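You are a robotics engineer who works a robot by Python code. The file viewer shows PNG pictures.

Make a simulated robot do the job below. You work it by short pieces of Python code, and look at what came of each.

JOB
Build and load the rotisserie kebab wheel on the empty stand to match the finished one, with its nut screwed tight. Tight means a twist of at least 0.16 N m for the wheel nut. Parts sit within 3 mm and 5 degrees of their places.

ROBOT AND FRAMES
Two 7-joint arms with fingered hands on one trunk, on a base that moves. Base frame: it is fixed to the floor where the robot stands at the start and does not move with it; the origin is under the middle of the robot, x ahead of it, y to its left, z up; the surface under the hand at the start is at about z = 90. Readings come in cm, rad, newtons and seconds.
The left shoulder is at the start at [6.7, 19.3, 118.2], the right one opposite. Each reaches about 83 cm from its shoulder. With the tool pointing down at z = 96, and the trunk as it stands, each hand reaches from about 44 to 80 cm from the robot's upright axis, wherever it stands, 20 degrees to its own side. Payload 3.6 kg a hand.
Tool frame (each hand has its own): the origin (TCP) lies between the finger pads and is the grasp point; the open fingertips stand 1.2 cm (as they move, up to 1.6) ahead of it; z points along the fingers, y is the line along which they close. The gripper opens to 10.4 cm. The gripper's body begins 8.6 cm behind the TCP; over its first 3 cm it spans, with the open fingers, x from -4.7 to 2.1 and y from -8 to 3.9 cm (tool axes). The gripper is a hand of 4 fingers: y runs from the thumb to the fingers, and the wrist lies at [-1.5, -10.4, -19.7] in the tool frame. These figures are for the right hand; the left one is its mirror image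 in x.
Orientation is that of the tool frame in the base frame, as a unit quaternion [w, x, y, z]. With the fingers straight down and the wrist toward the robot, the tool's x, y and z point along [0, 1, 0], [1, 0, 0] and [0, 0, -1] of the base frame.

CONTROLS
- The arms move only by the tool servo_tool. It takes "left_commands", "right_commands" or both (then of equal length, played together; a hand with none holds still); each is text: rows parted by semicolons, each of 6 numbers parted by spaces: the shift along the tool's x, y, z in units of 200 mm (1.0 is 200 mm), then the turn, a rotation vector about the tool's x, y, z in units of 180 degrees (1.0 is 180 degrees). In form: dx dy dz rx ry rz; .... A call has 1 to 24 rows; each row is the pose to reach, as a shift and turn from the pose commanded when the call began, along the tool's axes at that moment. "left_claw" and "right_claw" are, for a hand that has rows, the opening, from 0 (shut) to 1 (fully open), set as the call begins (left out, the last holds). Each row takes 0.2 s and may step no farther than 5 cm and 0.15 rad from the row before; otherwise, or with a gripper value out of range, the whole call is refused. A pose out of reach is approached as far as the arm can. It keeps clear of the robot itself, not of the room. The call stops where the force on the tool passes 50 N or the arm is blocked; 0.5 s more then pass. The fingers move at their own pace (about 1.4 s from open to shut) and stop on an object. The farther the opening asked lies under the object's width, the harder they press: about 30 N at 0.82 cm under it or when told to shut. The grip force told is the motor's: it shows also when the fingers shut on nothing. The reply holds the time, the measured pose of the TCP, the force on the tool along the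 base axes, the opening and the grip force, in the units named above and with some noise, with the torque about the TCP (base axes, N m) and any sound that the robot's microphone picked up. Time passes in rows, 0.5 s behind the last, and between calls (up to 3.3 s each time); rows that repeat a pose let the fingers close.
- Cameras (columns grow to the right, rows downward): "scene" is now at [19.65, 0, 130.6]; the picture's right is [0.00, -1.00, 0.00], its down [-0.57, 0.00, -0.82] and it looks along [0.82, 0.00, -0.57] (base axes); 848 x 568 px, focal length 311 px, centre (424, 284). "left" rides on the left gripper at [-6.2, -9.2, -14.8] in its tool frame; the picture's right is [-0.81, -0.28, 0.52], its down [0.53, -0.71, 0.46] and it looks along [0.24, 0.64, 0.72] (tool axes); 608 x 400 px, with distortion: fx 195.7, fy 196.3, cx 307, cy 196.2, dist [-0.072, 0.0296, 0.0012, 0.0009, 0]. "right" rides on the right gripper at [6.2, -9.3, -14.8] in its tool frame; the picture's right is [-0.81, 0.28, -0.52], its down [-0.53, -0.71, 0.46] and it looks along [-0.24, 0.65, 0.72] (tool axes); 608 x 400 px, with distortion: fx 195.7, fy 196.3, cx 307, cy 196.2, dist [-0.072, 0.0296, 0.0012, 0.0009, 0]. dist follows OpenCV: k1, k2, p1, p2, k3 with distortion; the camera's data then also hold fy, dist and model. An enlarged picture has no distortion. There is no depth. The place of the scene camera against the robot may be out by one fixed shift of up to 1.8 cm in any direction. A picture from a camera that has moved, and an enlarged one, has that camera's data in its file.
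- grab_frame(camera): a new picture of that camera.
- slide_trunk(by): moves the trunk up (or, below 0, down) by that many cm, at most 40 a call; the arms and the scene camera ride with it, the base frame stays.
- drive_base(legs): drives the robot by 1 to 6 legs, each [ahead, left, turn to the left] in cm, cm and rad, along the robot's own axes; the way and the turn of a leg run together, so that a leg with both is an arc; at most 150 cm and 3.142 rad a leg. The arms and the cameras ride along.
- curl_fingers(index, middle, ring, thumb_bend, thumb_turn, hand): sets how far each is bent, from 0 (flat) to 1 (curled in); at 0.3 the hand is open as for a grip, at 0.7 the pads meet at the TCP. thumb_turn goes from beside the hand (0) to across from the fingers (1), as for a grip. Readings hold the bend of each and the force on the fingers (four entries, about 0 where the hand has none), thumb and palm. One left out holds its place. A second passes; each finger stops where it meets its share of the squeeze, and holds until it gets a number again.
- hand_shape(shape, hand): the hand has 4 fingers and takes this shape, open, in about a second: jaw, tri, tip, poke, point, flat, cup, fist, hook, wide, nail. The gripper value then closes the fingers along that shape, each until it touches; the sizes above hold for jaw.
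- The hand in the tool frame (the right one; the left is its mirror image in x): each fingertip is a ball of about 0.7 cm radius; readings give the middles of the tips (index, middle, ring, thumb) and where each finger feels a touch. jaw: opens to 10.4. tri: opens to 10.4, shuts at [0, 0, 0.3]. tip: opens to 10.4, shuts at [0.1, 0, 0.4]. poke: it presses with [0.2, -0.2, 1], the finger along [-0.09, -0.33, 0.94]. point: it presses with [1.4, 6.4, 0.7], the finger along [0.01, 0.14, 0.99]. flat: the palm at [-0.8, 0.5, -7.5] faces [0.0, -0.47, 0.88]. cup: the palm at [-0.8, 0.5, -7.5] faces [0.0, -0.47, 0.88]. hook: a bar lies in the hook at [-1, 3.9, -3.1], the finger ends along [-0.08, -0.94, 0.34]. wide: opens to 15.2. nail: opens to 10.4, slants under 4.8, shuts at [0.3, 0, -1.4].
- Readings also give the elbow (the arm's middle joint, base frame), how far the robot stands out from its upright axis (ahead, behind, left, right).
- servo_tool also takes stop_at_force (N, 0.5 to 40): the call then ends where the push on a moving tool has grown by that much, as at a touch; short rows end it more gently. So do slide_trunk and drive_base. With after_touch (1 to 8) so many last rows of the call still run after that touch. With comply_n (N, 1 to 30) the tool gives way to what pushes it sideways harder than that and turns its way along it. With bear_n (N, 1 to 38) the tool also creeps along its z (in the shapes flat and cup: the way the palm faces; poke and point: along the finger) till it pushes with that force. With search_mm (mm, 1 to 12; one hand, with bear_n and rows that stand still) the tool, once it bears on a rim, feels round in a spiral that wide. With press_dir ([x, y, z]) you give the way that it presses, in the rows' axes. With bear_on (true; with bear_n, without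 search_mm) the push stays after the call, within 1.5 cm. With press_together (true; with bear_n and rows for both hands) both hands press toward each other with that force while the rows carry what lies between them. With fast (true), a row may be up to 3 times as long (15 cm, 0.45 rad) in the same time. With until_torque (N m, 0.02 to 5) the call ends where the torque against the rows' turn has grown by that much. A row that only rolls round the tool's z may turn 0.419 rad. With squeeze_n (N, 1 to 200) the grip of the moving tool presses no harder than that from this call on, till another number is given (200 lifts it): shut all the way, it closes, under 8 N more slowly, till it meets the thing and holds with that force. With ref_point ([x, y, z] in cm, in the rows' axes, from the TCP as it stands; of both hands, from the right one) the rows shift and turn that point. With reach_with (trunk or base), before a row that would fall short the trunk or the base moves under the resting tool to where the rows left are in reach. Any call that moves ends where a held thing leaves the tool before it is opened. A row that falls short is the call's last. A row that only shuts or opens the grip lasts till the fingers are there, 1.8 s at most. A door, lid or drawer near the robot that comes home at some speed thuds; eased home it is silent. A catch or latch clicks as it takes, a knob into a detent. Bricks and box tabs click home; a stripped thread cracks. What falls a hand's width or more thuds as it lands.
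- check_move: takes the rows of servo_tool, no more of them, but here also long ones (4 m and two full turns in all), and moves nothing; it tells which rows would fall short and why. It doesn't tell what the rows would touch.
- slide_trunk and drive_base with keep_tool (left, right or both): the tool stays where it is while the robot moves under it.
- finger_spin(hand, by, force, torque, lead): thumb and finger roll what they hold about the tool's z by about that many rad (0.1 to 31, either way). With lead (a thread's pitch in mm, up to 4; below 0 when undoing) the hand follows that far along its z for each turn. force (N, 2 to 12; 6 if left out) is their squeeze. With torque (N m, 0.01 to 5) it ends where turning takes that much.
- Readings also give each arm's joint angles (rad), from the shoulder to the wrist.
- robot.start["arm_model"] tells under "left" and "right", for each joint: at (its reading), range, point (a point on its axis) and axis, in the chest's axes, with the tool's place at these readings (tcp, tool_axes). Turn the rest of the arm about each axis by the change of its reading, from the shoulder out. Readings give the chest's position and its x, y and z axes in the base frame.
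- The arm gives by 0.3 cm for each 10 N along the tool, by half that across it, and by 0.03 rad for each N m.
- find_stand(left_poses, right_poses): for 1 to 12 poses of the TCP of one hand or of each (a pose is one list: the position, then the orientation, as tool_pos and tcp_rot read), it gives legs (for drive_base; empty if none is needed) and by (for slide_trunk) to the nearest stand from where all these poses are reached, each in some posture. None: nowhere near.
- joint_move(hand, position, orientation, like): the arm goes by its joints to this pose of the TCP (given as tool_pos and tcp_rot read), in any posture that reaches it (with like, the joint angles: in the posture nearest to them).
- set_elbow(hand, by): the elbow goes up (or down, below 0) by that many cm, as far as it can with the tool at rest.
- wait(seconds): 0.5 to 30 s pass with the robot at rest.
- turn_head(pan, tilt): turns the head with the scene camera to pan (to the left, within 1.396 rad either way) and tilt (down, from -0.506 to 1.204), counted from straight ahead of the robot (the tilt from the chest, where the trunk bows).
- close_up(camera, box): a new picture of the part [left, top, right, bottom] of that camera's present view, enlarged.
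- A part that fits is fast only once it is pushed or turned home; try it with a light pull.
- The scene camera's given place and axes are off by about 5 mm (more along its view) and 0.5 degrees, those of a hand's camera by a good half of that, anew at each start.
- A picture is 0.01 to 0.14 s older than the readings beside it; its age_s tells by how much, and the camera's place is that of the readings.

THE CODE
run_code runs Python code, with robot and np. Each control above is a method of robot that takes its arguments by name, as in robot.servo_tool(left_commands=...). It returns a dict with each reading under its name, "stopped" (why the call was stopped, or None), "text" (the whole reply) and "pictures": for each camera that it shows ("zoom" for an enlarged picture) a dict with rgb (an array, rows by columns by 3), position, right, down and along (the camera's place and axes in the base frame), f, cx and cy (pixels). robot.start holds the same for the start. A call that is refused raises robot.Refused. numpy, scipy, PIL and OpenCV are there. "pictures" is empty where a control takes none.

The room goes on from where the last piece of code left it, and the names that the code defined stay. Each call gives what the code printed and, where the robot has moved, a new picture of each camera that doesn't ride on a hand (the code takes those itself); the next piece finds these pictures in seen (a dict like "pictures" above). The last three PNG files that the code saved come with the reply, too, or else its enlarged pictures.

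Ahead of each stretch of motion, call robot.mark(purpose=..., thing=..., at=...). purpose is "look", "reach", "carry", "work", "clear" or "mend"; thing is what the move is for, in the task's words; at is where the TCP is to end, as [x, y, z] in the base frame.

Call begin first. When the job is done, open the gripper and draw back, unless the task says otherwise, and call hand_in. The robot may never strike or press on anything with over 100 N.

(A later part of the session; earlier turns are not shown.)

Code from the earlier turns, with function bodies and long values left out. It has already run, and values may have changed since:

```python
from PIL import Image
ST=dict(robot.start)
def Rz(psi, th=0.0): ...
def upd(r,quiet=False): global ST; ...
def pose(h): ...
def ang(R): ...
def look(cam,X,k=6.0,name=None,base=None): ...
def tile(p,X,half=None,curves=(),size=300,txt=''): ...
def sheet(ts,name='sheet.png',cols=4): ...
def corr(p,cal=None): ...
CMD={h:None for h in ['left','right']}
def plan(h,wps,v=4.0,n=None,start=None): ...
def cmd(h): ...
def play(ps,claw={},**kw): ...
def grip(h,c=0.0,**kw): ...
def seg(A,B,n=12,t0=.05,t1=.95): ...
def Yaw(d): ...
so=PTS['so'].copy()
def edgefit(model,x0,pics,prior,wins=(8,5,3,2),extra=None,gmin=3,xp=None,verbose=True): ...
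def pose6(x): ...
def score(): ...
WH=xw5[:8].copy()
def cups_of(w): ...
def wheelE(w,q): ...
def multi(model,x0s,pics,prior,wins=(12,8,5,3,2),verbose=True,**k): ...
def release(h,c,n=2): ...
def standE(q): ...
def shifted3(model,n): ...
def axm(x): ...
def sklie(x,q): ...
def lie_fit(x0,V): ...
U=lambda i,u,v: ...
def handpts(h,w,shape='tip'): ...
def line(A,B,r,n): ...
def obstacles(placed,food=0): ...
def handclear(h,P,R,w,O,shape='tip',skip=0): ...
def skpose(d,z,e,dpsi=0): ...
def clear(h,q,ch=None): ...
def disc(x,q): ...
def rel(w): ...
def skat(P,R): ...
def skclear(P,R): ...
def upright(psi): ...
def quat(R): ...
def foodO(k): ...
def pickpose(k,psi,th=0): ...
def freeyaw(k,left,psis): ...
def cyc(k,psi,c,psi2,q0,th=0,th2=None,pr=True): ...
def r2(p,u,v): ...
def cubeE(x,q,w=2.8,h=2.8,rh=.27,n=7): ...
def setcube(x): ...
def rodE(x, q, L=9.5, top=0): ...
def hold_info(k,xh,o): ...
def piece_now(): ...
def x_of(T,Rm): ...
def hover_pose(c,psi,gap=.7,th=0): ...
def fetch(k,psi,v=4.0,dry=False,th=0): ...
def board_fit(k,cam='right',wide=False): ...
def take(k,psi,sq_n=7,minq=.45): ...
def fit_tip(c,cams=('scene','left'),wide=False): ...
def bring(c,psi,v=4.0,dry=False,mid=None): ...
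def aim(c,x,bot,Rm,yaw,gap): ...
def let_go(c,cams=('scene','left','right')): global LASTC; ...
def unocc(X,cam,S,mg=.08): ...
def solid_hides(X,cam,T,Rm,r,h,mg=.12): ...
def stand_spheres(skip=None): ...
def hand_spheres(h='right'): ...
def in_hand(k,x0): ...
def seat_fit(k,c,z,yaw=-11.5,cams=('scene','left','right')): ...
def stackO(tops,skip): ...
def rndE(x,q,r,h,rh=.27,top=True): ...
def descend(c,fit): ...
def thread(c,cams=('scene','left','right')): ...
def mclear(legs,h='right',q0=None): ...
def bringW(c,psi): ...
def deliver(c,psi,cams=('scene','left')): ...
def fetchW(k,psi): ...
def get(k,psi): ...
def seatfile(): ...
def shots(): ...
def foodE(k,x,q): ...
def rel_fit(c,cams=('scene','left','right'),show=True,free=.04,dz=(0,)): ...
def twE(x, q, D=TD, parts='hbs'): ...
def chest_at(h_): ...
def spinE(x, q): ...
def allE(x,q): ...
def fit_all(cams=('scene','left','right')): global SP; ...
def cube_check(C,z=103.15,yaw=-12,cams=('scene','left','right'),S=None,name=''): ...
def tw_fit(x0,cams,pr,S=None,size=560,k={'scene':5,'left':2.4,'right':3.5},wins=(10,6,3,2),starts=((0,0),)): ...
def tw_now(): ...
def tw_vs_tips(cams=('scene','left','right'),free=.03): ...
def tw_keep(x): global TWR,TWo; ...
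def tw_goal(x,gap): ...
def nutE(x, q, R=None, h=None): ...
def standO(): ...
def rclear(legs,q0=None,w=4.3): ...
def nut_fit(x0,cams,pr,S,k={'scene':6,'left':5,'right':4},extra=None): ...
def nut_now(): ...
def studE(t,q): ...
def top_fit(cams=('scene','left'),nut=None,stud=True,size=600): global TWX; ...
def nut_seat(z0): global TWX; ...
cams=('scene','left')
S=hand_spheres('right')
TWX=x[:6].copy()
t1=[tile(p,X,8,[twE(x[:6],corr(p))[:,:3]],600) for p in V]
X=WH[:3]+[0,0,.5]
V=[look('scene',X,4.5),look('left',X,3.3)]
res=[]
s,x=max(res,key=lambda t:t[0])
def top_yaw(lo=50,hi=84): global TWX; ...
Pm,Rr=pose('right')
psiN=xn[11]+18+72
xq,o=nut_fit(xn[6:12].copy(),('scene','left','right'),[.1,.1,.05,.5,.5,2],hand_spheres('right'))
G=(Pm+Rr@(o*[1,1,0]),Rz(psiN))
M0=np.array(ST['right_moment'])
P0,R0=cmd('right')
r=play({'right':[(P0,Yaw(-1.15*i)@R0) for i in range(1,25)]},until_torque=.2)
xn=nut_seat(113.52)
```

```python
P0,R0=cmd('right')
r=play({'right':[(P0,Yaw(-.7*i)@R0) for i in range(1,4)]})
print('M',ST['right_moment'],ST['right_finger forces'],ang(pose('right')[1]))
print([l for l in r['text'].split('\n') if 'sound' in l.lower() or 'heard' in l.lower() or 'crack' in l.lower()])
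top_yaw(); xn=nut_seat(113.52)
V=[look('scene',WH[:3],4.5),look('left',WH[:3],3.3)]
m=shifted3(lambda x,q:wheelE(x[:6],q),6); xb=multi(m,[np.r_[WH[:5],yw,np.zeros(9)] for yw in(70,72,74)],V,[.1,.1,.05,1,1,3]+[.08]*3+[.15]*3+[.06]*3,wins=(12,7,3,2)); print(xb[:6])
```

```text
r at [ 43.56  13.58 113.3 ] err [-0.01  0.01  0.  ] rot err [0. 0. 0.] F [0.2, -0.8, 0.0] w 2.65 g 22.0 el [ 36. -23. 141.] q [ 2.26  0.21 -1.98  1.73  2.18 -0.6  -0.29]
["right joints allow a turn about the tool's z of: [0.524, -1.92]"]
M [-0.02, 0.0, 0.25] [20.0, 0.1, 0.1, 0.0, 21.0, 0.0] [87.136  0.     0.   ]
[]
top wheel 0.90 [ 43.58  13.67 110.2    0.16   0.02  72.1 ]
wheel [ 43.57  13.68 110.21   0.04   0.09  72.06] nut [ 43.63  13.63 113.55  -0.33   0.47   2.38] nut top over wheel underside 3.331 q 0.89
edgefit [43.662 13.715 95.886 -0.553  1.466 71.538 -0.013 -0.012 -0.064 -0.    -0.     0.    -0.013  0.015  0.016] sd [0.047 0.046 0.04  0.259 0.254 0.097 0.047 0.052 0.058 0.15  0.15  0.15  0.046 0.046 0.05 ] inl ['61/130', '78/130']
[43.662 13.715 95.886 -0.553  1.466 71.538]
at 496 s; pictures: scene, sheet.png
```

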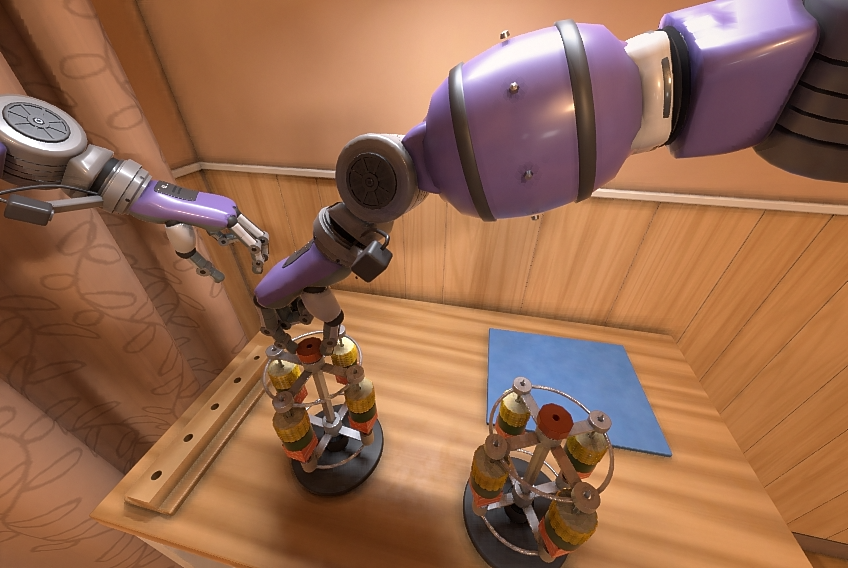

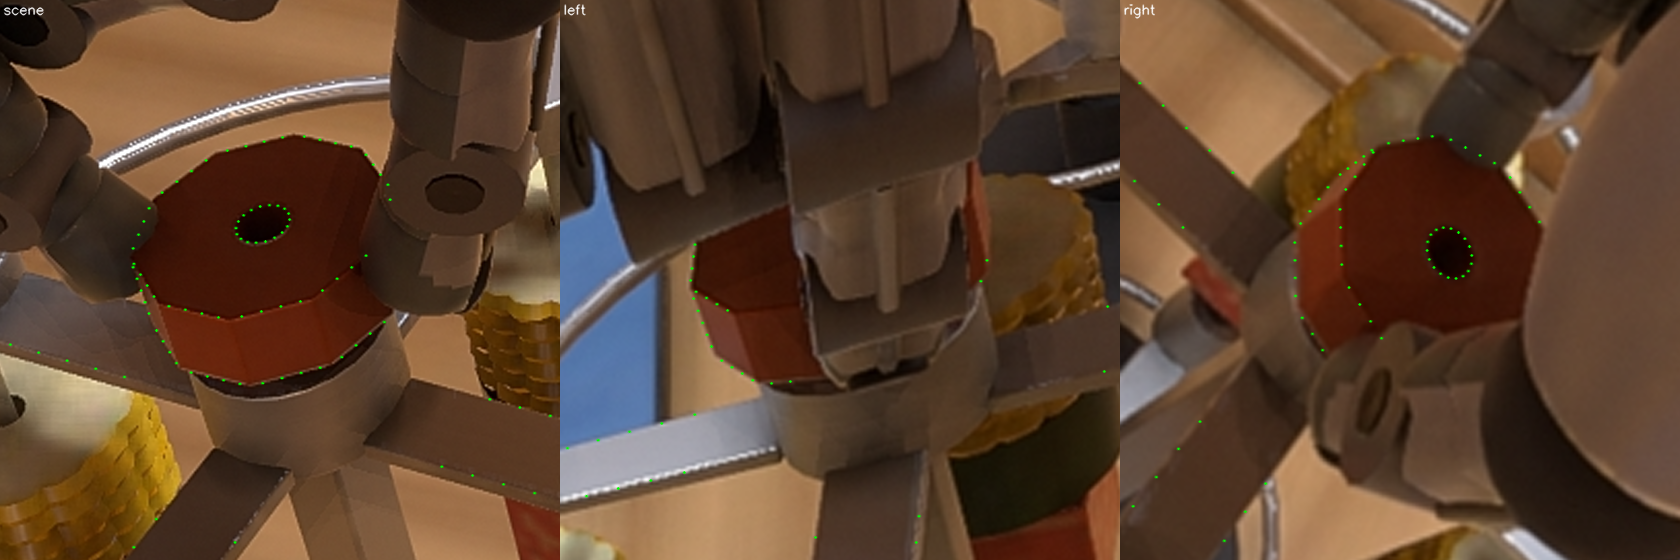

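```python
def barE(x,q,z0=99.5,z1=109):
    # x: x,y at z=110, rx, ry, yaw, half width
    Rm=pose6(np.r_[0,0,0,x[2],x[3],x[4]]); o=np.r_[x[:2],110.]; c=[Rm@np.array([a,b,0])*x[5] for a,b in((1,1),(-1,1),(-1,-1),(1,-1))]
    v=(q['position']-o)@Yaw(barE.yaw); nr=[[0,1],[-1,0],[0,-1],[1,0]]; vis=[v[:2]@a>0 for a in nr]
    return np.vstack([seg(o+c[i]+Rm[:,2]*(z0-110),o+c[i]+Rm[:,2]*(z1-110),30,0,1) for i in range(4) if vis[i] or vis[i-1]])
def bar_fit(C,yaw,cams=('scene','left'),S=None):
    barE.yaw=yaw; X=np.r_[C[:2],104.]; V=[look(cm,X,{'scene':6,'left':4,'right':3}[cm]) for cm in cams]; x0=np.r_[C[:2],0,0,yaw,.47]; MK={}
    for p in V: q=corr(p); MK[p['cam']]=unocc(barE(x0,q)[:,:3],q['position'],S)
    m=shifted3(lambda x,q:barE(x[:6],q)[MK[q['cam']]],6)
    x=multi(m,[np.r_[x0+[0,0,0,0,a,0],np.zeros(9)] for a in(-6,-3,0,3,6)],V,[.15,.15,1,1,8,.02]+[.1]*9,wins=(8,4,2,1.5),gmin=1.5,verbose=False)
    print('bar',x[:6].round(3),edgefit.inl,'sd yaw %.2f'%edgefit.sd[4]); return x,[tile(p,X,5,[m(x,corr(p))[:,:3]],700) for p in V]
def foodS(C,yaw): return np.vstack([line(C+Yaw(yaw+90*k)@np.array([5.78,0,0])+[0,0,101.5-C[2]],C+Yaw(yaw+90*k)@np.array([5.78,0,0])+[0,0,107-C[2]],2.05,6) for k in range(4)]+[np.r_[C[:2],111,1.35]]+[np.r_[C[:2],0,0]+np.r_[Yaw(yaw+90*k)@np.array([r_,0,110.35]),rr] for k in range(4) for r_,rr in((1.8,.65),(2.6,.65),(3.4,.65),(4.2,.65),(5.78,1.1))])
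xs,ts=bar_fit(TWX[:3],-18,S=np.vstack([foodS(TWX[:3],-18),hand_spheres('right')]))
xm,tm=bar_fit(np.array([34.46,-12.63,110]),-13,cams=('scene',),S=foodS(np.array([34.46,-12.63,110]),-13))
sheet(ts+tm)
```

```text
bar [ 43.649  13.672  -0.351   0.691 -14.617   0.465] ['79/86', '27/41'] sd yaw 0.58
bar [ 34.438 -12.61    0.267   0.168 -11.34    0.493] ['47/77'] sd yaw 1.16
at 496 s; pictures: none, as the robot has not moved
```

View sheet.png

```text
The path sheet.png is not an absolute path, it should start with `/`. Maybe you meant /sheet.png?
```

```python
import os; print(os.getcwd()); sheet(ts+tm,'bar.png')
```

```text
/workdir/runs/start0
at 496 s; pictures: none, as the robot has not moved
```

View /workdir/runs/start0/bar.png

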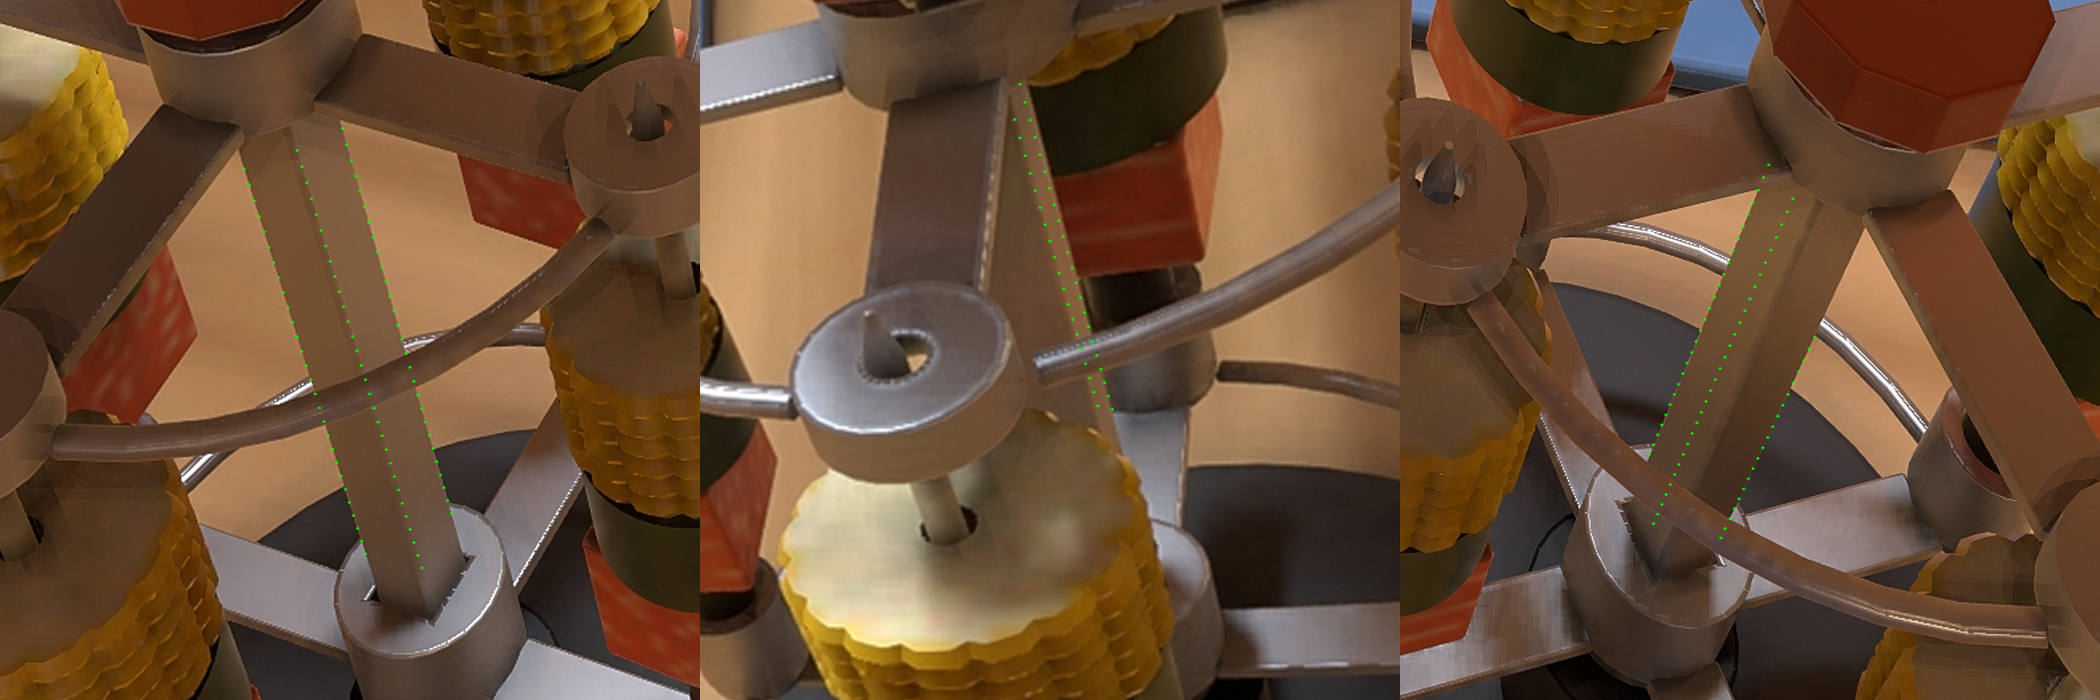

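```python
def barE(x,q,z0=99.5,z1=109):
    Rm=pose6(np.r_[0,0,0,x[2],x[3],x[4]]); o=np.r_[x[:2],110.]; w=x[5]; b=barE.b; pts=[]
    for k in range(4): pts+=[Yaw(90*k)@np.array([w,w-b,0]),Yaw(90*k)@np.array([w-b,w,0])]
    v=(q['position']-o)@Yaw(barE.yaw); vis=[v@Yaw(45+45*i)[:,0]>0 for i in range(8)]
    return np.vstack([seg(o+Rm@pts[i]+Rm[:,2]*(z0-110),o+Rm@pts[i]+Rm[:,2]*(z1-110),30,0,1) for i in range(8) if vis[i] or vis[i-1]])
for b in(.05,.07):
    barE.b=b; xs,ts=bar_fit(TWX[:3],-19,S=np.vstack([foodS(TWX[:3],-18),hand_spheres('right')]))
Xm=np.array([34.46,-12.63,111.]); V=[look('scene',Xm,3.4),look('left',Xm,5)]; res=[]
for yw in range(0,90,4):
    x0=np.r_[34.46,-12.63,110.2,0,0,yw]; MK={}
    for p in V: q=corr(p); A=twE(x0,q)[:,:3]; MK[p['cam']]=~solid_hides(A,q['position'],np.r_[34.46,-12.63,113.6],np.eye(3),1.6,1.7)&unocc(A,q['position'],hand_spheres('right'))
    m=shifted3(lambda x,q:twE(x[:6],q)[MK[q['cam']]],6)
    x=edgefit(m,np.r_[x0,np.zeros(9)],V[:1],[.2,.2,.1,.5,.5,3]+[.08]*3+[.15]*3+[.03]*3,wins=(14,7,3,2),verbose=False); res.append((score(),x))
s,xM=max(res,key=lambda t:t[0]); print('model top wheel',s,xM[:6].round(2))
res=[]
for yw in(0,9,18,27):
    n0=np.r_[xM[:2],113.55,0,0,yw]; nutE.o=n0[:3]; nutE.yaw=yw
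    x=edgefit(lambda x,q:nutE(x,q),n0,V[:1],[.02,.02,.3,.3,.3,8],wins=(14,7,3,2),verbose=False); res.append((score(),x))
s,nM=max(res,key=lambda t:t[0]); nutE.yaw=nM[5]; print('model nut',s,nM.round(2),'over wheel %.3f'%(nM[2]-xM[2]))
sheet(ts+[tile(V[0],Xm,7,[twE(xM[:6],corr(V[0]))[:,:3],nutE(nM,corr(V[0]))[:,:3]],700)],'bar.png')
```

```text
bar [ 43.615  13.659  -0.059   0.059 -18.518   0.489] ['128/144', '39/59'] sd yaw 0.54
bar [ 43.622  13.66   -0.038   0.039 -18.733   0.499] ['129/144', '38/58'] sd yaw 0.48
model top wheel 130 [ 34.42 -12.61 110.24  -0.06   0.01  12.58]
model nut 81 [ 34.43 -12.61 113.52   0.03   0.01  30.7 ] over wheel 3.275
at 496 s; pictures: none, as the robot has not moved
```

View /workdir/runs/start0/bar.png

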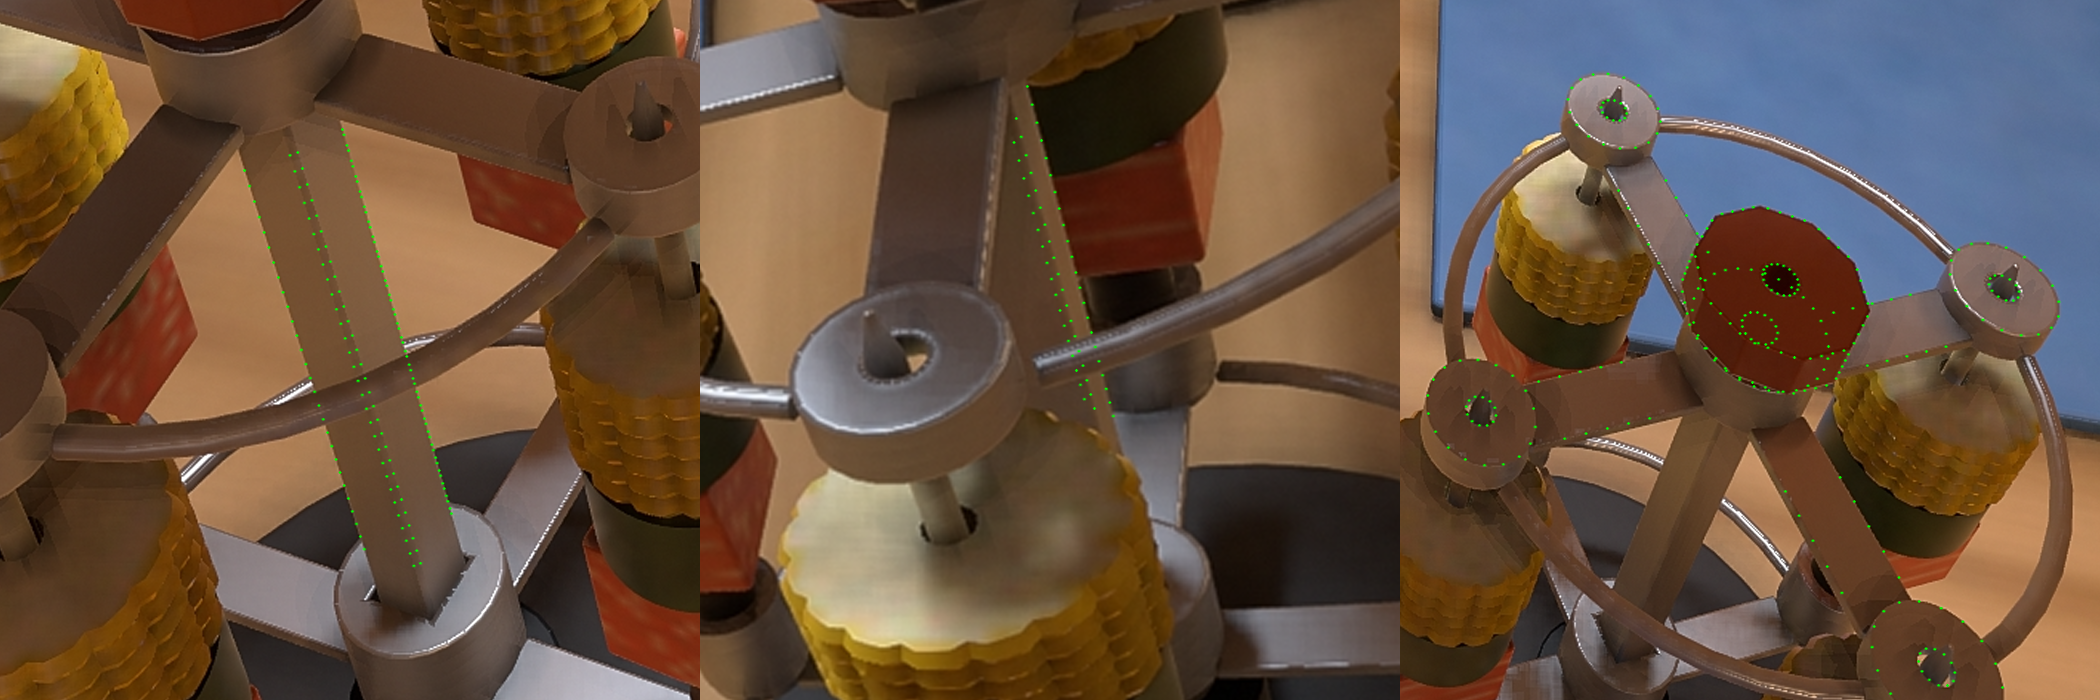

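```python
P0,R0=cmd('right'); P1=P0+[.05,0,0]
robot.mark(purpose='work',thing='wheel nut',at=P1.tolist())
r=play({'right':[(P0+(P1-P0)*i/8,Yaw(9.0*(1-np.cos(np.pi*i/8))/2)@R0) for i in range(1,9)]},until_torque=.32)
print('M',ST['right_moment'],ST['right_finger forces'],ang(pose('right')[1]))
TWX[5]=76; top_yaw(70,84); xn=nut_seat(113.52); print('nut - wheel yaw',(xn[11]-xn[5])%36,'was',(2.38-72.06)%36)
```

```text
r at [ 43.74  13.7  113.34] err [0.12 0.13 0.04] rot err [ 0.1 -0.1 -0.3] F [1.6, 0.0, 0.4] w 2.54 g 20.5 el [ 37. -24. 139.] q [ 2.17  0.22 -1.88  1.66  2.22 -0.73 -0.5 ]
["right joints allow a turn about the tool's z of: [0.698, -1.745]"]
M [0.04, 0.01, 0.07] [17.9, 0.0, 0.0, 0.0, 17.5, 0.0] [95.845 -0.12  -0.109]
top wheel 0.90 [ 43.48  13.67 110.19   0.11  -0.32  73.14]
wheel [ 43.46  13.67 110.21   0.07  -0.28  73.12] nut [ 43.5   13.63 113.54  -0.26   0.01   2.14] nut top over wheel underside 3.330 q 0.91
nut - wheel yaw 1.0238554403511415 was 2.319999999999993
at 498 s; pictures: scene, sheet.png
```

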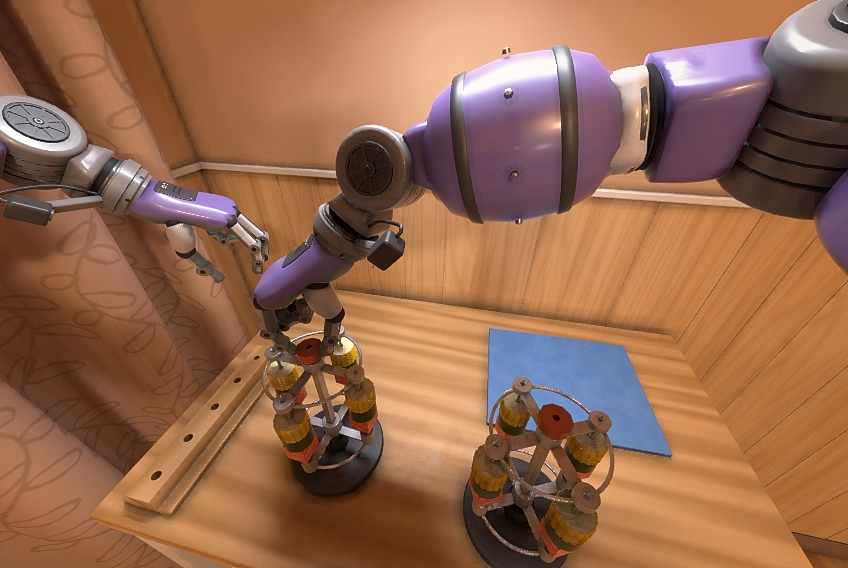

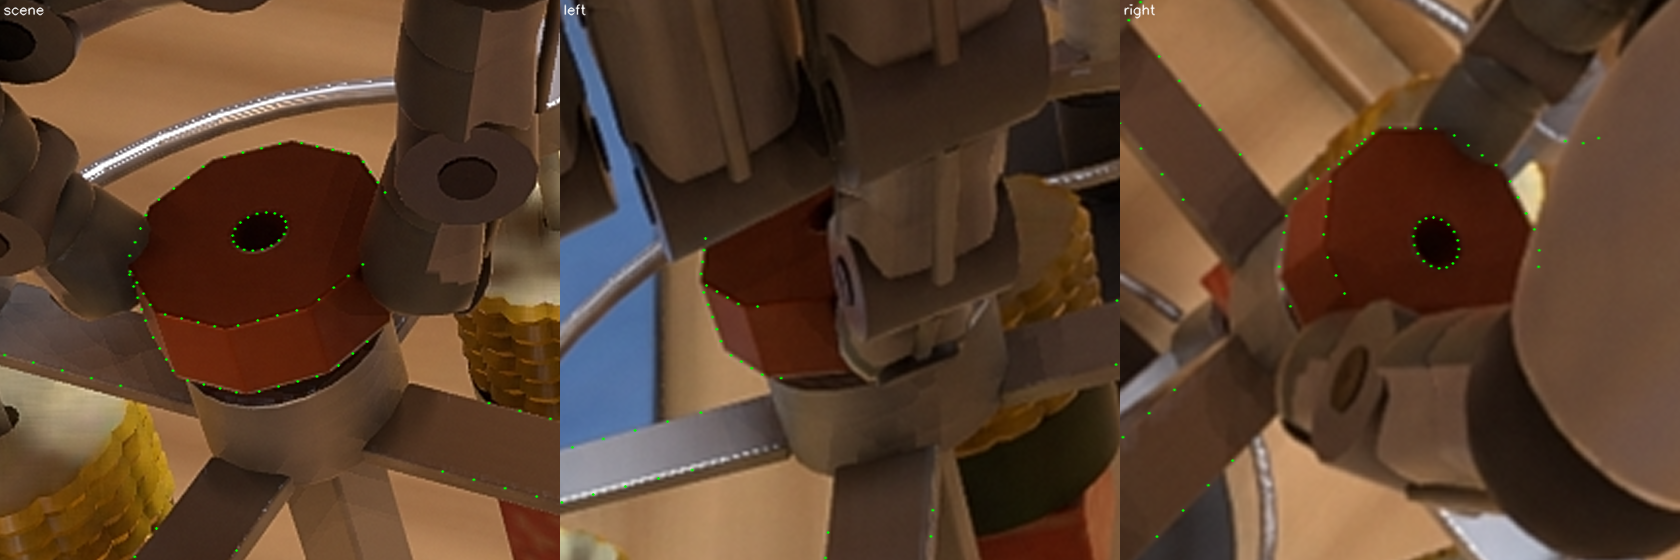

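```python
print(ST['right_fingertips'])
robot.mark(purpose='clear',thing='wheel nut',at=pose('right')[0].tolist())
release('right',4.0/10.4,n=3)
top_yaw(70,84); xn=nut_seat(113.52); print('nut - wheel yaw',(xn[11]-xn[5])%36)
Image.open('sheet.png').save('seat.png')
xq,o=nut_fit(xn[6:12].copy(),('scene','left','right'),[.1,.1,.05,.5,.5,2],hand_spheres('right'))
```

```text
[[0.04, 2.02, 0.37], [-0.8, -0.25, -5.74], [-2.48, -0.58, -6.61], [0.48, -1.96, 0.36]]
r at [ 43.71  13.69 113.35] err [0.09 0.12 0.05] rot err [-0.2 -0.1 -0.5] F [-0.6, 0.9, -0.1] w 4.09 g 0.0 el [ 37. -24. 139.] q [ 2.17  0.22 -1.88  1.66  2.22 -0.73 -0.49]
["right joints allow a turn about the tool's z of: [0.698, -1.745]"]
top wheel 0.89 [ 43.57  13.65 110.19   0.06   0.07  72.99]
wheel [ 43.56  13.66 110.2    0.13   0.07  73.03] nut [ 43.62  13.62 113.53   0.21   0.34  37.92] nut top over wheel underside 3.323 q 0.89
nut - wheel yaw 0.885807317171718
nut [ 43.61  13.66 113.53   0.29   0.22  37.8 ] shifts [-0.    0.02 -0.03  0.06  0.09  0.    0.02 -0.02  0.03] ['82/88', '18/34', '64/68'] in tool [ 0.079 -0.018 -0.096]
at 500 s; pictures: scene, seat.png, sheet.png
```

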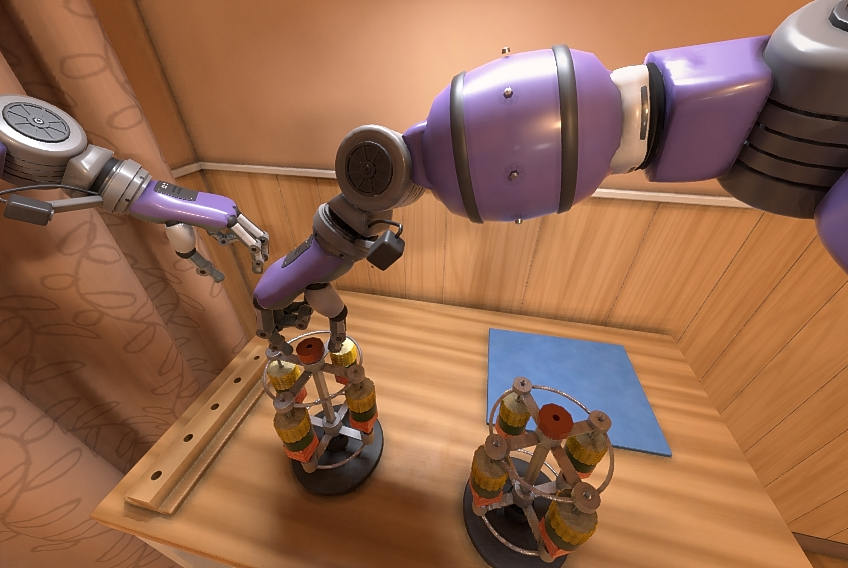

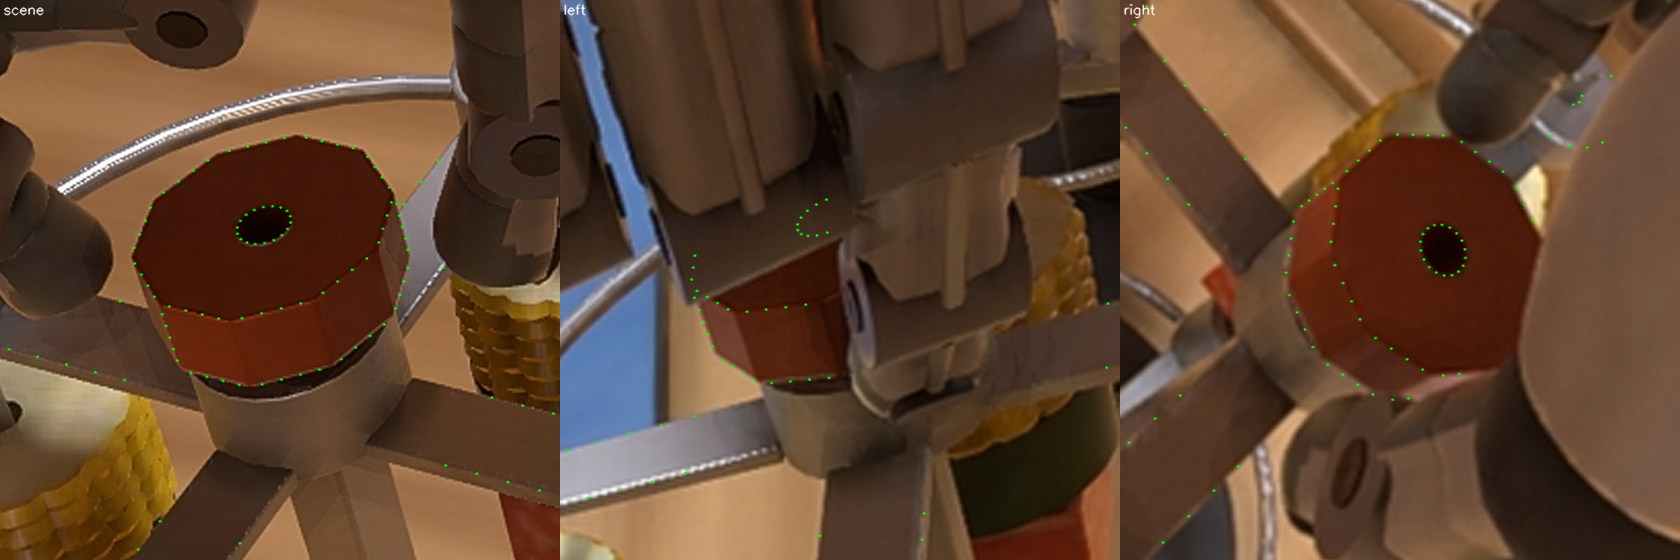

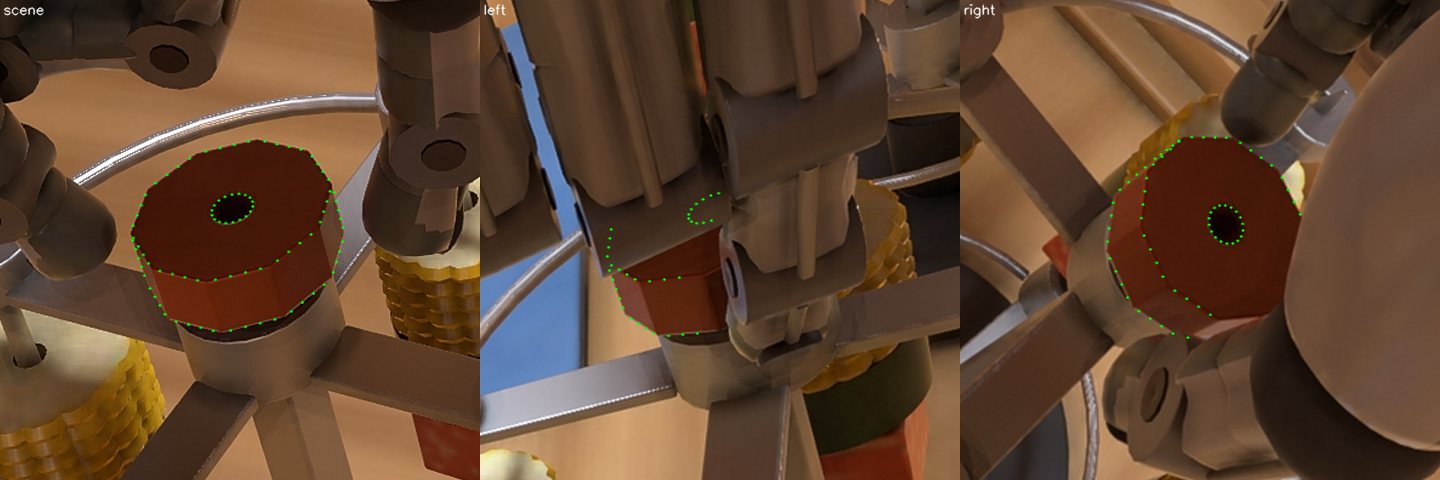

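```python
robot.mark(purpose='work',thing='kebab wheel',at=pose('right')[0].tolist())
P0,R0=cmd('right'); G=(P0-[0,0,.12],R0)
play({'right':[G]},claw={'right':2.3/10.4},squeeze_n=6); print(ST['right_finger forces'],ST['right_fingertips'],ST['right_moment'])
top_yaw(70,84); d_=77.0-TWX[5]; print('turn',d_)
if ST['right_finger forces'][0]>2 and 0<d_<6:
    r=play({'right':[(G[0],Yaw(d_*(1-np.cos(np.pi*i/6))/2)@R0) for i in range(1,7)]},until_torque=.06)
    print('M',ST['right_moment'],ST['right_finger forces'])
    TWX[5]=76.5; top_yaw(70,84)
xn=nut_seat(113.52); print('nut - wheel yaw',(xn[11]-xn[5]+18)%36-18)
```

```text
r at [ 43.66  13.63 113.29] err [0.04 0.06 0.11] rot err [-0.2 -0.1 -0.5] F [-0.2, 0.4, -0.4] w 3.04 g 1.1 el [ 37. -24. 139.] q [ 2.17  0.22 -1.89  1.66  2.21 -0.73 -0.49]
["right joints allow a turn about the tool's z of: [0.698, -1.745]"]
[0.8, 0.0, 0.1, 0.0, 0.8, 0.0] [[0.06, 2.2, 0.32], [-0.77, -0.26, -4.86], [-2.52, -0.66, -5.61], [0.03, -2.37, 0.28]] [-0.02, 0.03, -0.01]
top wheel 0.89 [ 43.58  13.65 110.19   0.24  -0.04  73.09]
turn 3.910549387392649
wheel [ 43.57  13.64 110.19   0.14   0.04  73.06] nut [ 43.62  13.59 113.53  -0.01   0.34   2.04] nut top over wheel underside 3.336 q 0.88
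nut - wheel yaw 0.9829119802556647
at 500 s; pictures: scene, sheet.png
```

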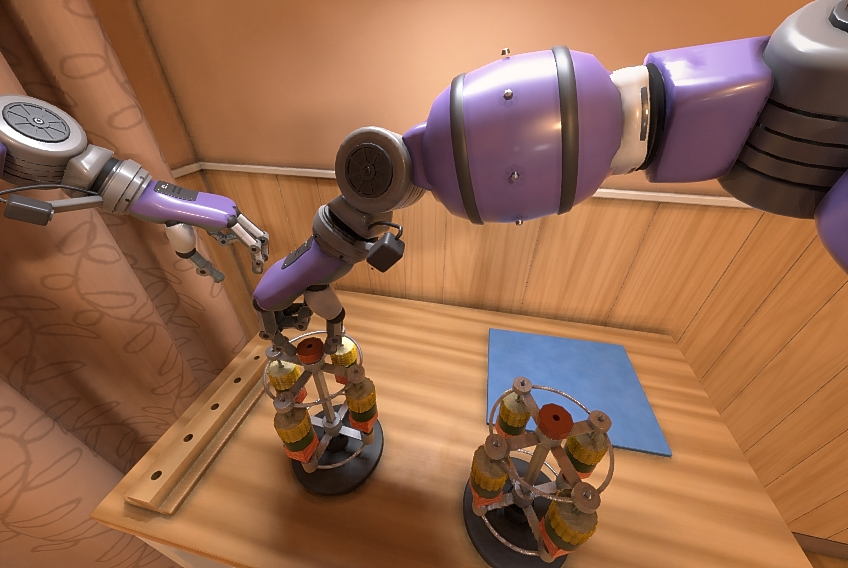

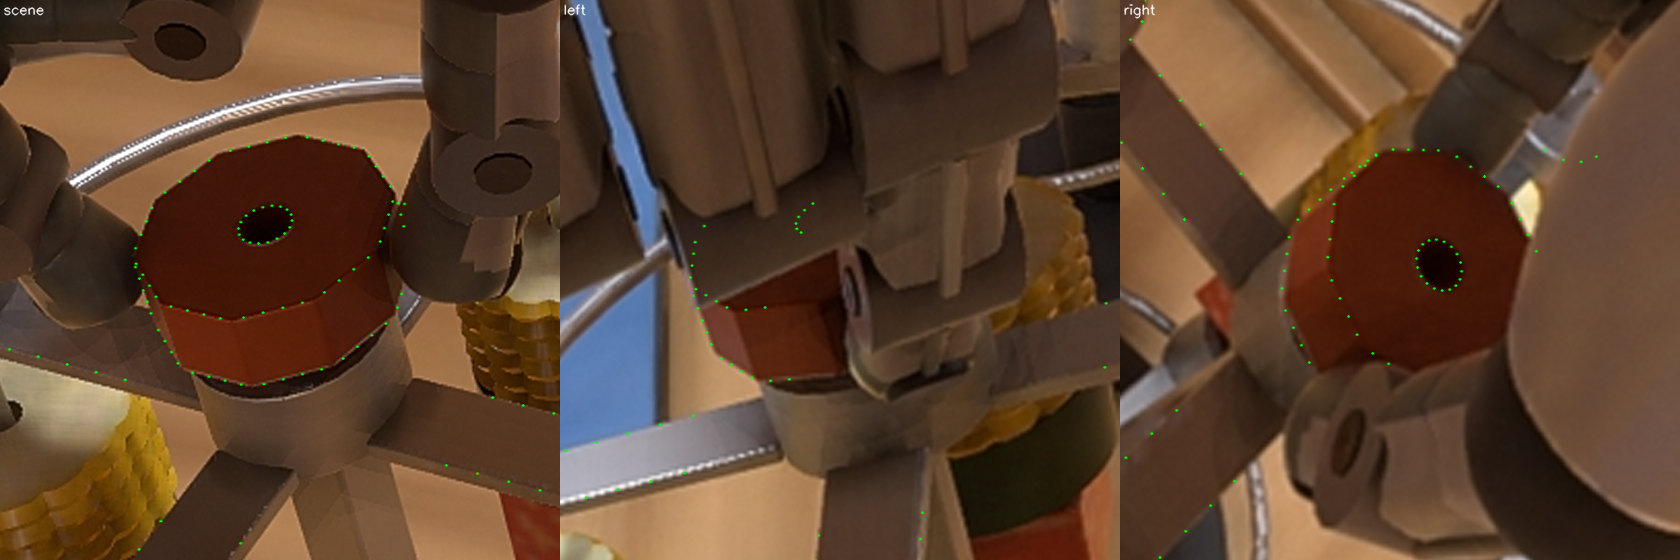

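```python
P0,R0=cmd('right'); d_=4.0
r=play({'right':[(P0,R0)]*2+[(P0,Yaw(d_*(1-np.cos(np.pi*i/6))/2)@R0) for i in range(1,7)]},until_torque=.07)
print('M',ST['right_moment'],ST['right_finger forces'],ST['right_fingertips'])
TWX[5]=76.5; top_yaw(70,84)
xn=nut_seat(113.52); print('nut - wheel yaw',(xn[11]-xn[5]+18)%36-18)
```

```text
r at [ 43.61  13.63 113.17] err [-0.01  0.06 -0.01] rot err [ 0.  -0.2 -0.6] F [0.1, 0.1, 1.8] w 2.67 g 6.2 el [ 37. -23. 138.] q [ 2.13  0.22 -1.85  1.62  2.23 -0.78 -0.58]
["right joints allow a turn about the tool's z of: [0.873, -1.571]"]
M [0.03, 0.02, -0.01] [5.4, 0.0, 0.1, 0.1, 5.5, 0.0] [[-0.03, 1.97, 0.4], [-0.85, -0.16, -5.82], [-2.51, -0.46, -6.52], [0.15, -2.18, 0.29]]
top wheel 0.89 [ 43.64  13.62 110.19   0.29   0.24  75.19]
wheel [ 43.63  13.61 110.2    0.25   0.37  75.1 ] nut [ 43.7   13.57 113.53  -0.18   0.45   4.16] nut top over wheel underside 3.332 q 0.90
nut - wheel yaw 1.0614485071257036
at 502 s; pictures: scene, sheet.png
```

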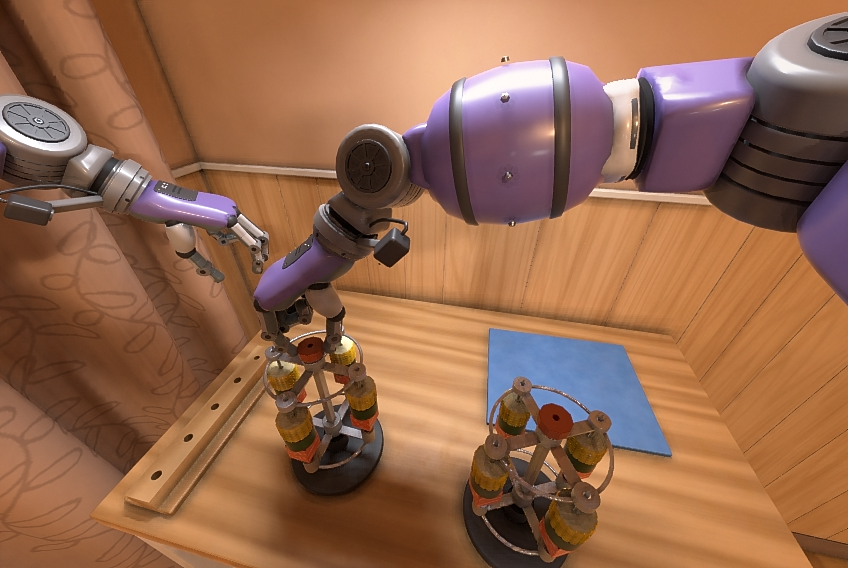

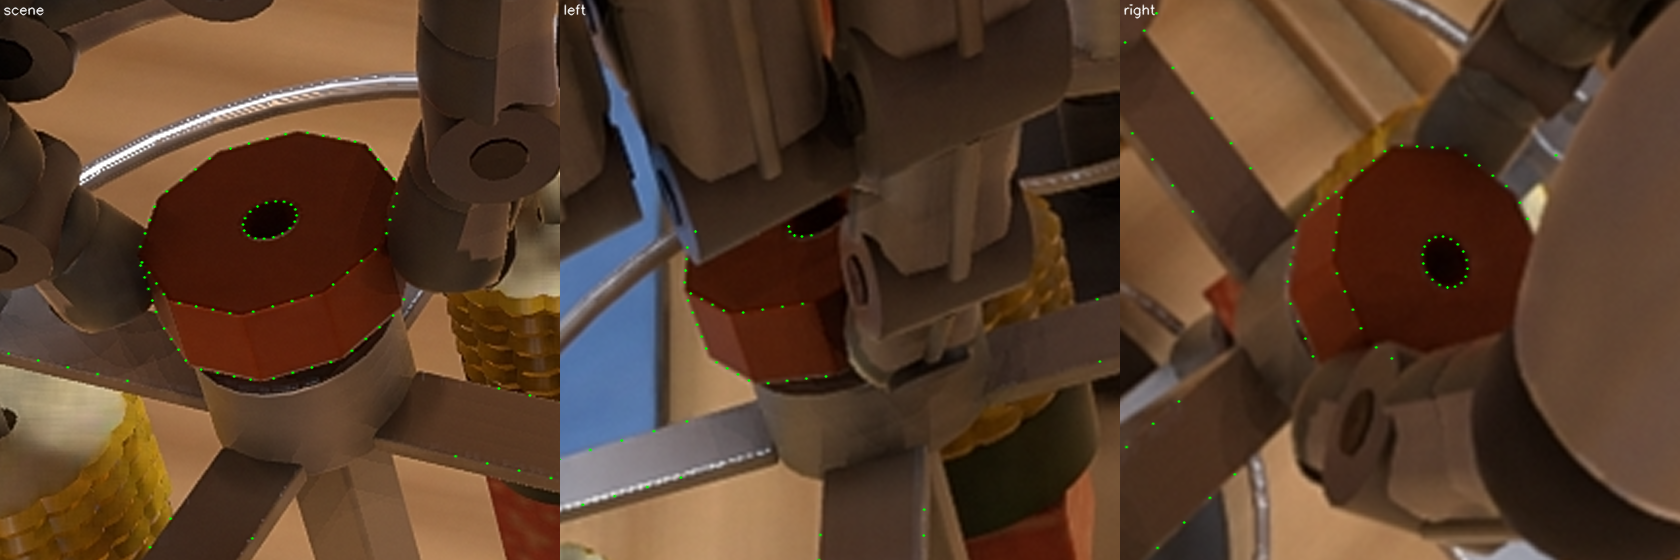

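```python
P0,R0=cmd('right'); d_=2.3
r=play({'right':[(P0,Yaw(d_*(1-np.cos(np.pi*i/4))/2)@R0) for i in range(1,5)]},until_torque=.07)
print('M',ST['right_moment'])
TWX[5]=77; top_yaw(70,84)
if abs(TWX[5]-77.3)<1:
    robot.mark(purpose='clear',thing='wheel nut',at=pose('right')[0].tolist())
    release('right',4.2/10.4,n=3); top_yaw(70,84)
xn=nut_seat(113.52); print('nut - wheel yaw',(xn[11]-xn[5]+18)%36-18)
```

```text
r at [ 43.6   13.63 113.18] err [-0.02  0.06  0.  ] rot err [-0.1 -0.1 -0.8] F [0.0, 0.2, 1.6] w 2.67 g 6.6 el [ 37. -23. 138.] q [ 2.11  0.22 -1.83  1.61  2.24 -0.82 -0.63]
["right joints allow a turn about the tool's z of: [0.873, -1.571]"]
M [0.0, -0.03, -0.03]
top wheel 0.88 [ 43.64  13.62 110.19   0.24   0.21  77.77]
r at [ 43.63  13.57 113.14] err [ 0.01  0.   -0.04] rot err [-0.1 -0.1 -0.7] F [0.4, 0.2, 0.2] w 4.04 g 0.0 el [ 37. -23. 137.] q [ 2.11  0.22 -1.83  1.61  2.24 -0.82 -0.63]
["right joints allow a turn about the tool's z of: [0.873, -1.571]"]
top wheel 0.90 [ 43.57  13.64 110.2    0.14   0.02  77.81]
wheel [ 43.56  13.65 110.19   0.11   0.03  77.84] nut [ 43.62  13.61 113.52   0.05   0.45   7.01] nut top over wheel underside 3.326 q 0.91
nut - wheel yaw 1.1698746022322553
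at 505 s; pictures: scene, sheet.png
```

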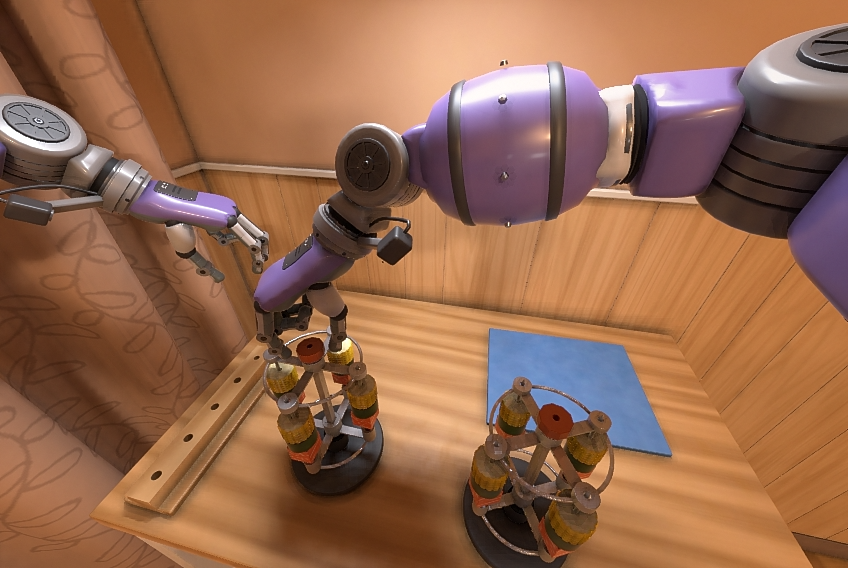

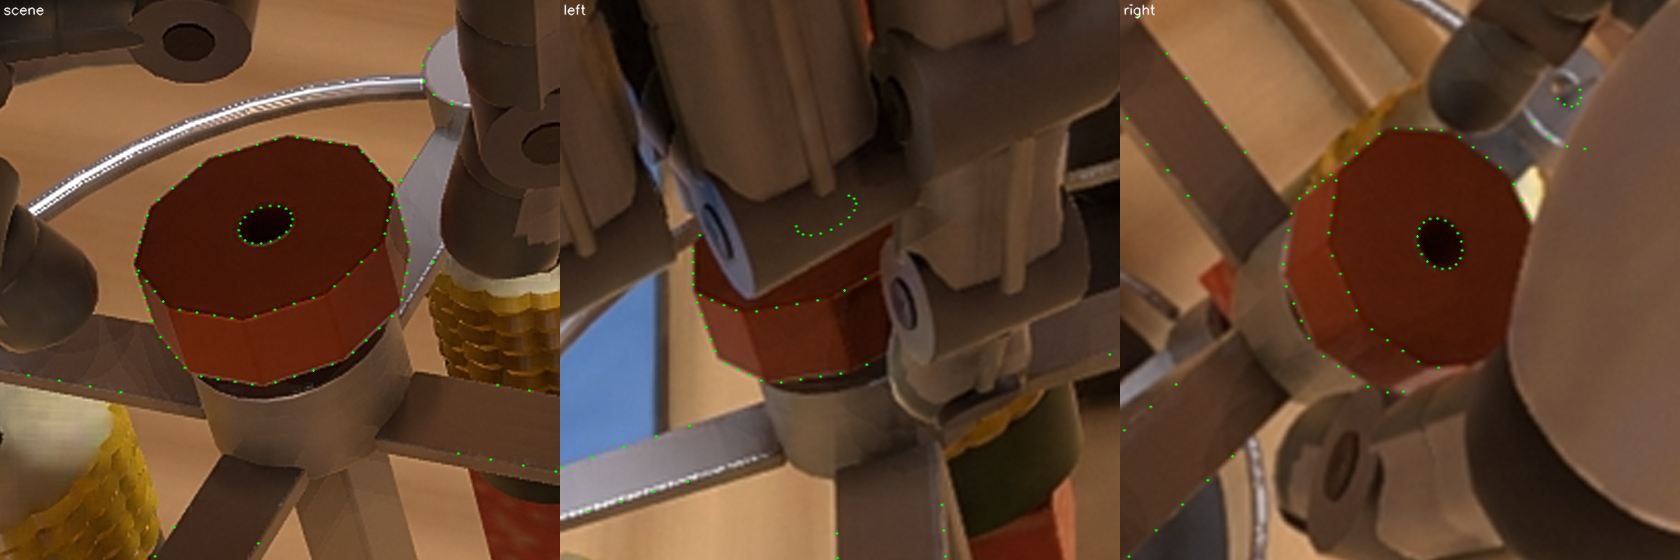

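```python
P0,R0=cmd('right'); Gpr=(np.array([52.,-5.5,115]),Rz(72))
W=[(P0+[0,0,4.5],R0,2),(np.array([50,2,117.]),Rz(82),4),Gpr]; rclear([W])
robot.mark(purpose='clear',thing='wheel nut',at=Gpr[0].tolist())
r=play({'right':plan('right',W,v=3.4)})
top_yaw(70,84)
V=[look('scene',WH[:3],4.5),look('left',WH[:3],3.3),look('right',WH[:3],3.3)]
m=shifted3(lambda x,q:wheelE(x[:6],q),6); xb=multi(m,[np.r_[WH[:5],yw,np.zeros(9)] for yw in(75,77,79)],V,[.1,.1,.05,.5,.5,3]+[.08]*3+[.15]*3+[.06]*3,wins=(12,7,3,2),verbose=False); print('bottom wheel',xb[:6].round(2))
barE.b=.06; xs,_=bar_fit(TWX[:3],-13,cams=('scene','left','right'),S=foodS(TWX[:3],-12.3))
NOM={c:np.r_[so[:2],98.36]+Yaw(-13+90*i)@np.array([5.78,0,0]) for i,c in enumerate('ABCD')}
for c in 'ABCD':
    x_,_=cube_check(NOM[c],S=stand_spheres(c),name='cube '+c); print('   off nominal',(x_[:2]-NOM[c][:2]).round(2))
Xs=np.r_[so[:2],103.]; Xm=np.array([34.43,-12.61,103.])
sheet([tile(look('scene',Xs,3.2),Xs,12,[],560,'built'),tile(look('left',Xs,2),Xs,12,[],560,'built'),tile(look('right',Xs,2),Xs,12,[],560,'built'),tile(look('scene',Xm,2.6),Xm,12,[],560,'model'),tile(look('left',Xm,3),Xm,12,[],560,'model'),tile(look('right',Xm,1.5),Xm,12,[],560,'model')],cols=3)
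```

```text
[ 52.   -5.5 115. ] model 15.5 arm-stand 7.6 hand-stand 1.9 err -0.001 [ 31. -37. 139.] [ 2.25  0.7  -2.    1.75  2.15 -0.79 -0.44]
r at [ 52.01  -5.48 115.06] err [0.01 0.02 0.06] rot err [ 0.   0.2 -0.4] F [-1.0, -0.6, 0.4] w 4.08 g 0.0 el [ 31. -37. 139.] q [ 2.27  0.7  -2.02  1.75  2.17 -0.78 -0.44]
["right joints allow a turn about the tool's z of: [3.491, -2.443]"]
top wheel 0.88 [ 43.59  13.63 110.17  -0.06   0.05  77.76]
bottom wheel [43.7  13.71 95.83 -0.57 -0.26 76.95]
bar [ 43.682  13.646  -0.039   0.162 -12.579   0.494] ['131/144', '23/29', '46/50'] sd yaw 0.51
cube A [ 49.38  12.35 103.2    0.11  -0.18 -14.1 ] ['10/10', '21/21', '17/17']
   off nominal [ 0.07 -0.02]
cube B [ 44.85  19.23 103.21  -0.     0.   -11.38] ['9/15', '16/17', '12/13']
   off nominal [-0.13 -0.07]
cube C [ 37.96  14.97 103.17   0.     0.14 -11.33] ['24/24', '17/17', '23/23']
   off nominal [-0.09  0.  ]
cube D [ 42.39   8.03 103.17  -0.02  -0.27 -15.62] ['22/22', '8/8', '19/19']
   off nominal [ 0.02 -0.  ]
at 508 s; pictures: scene, sheet.png
```

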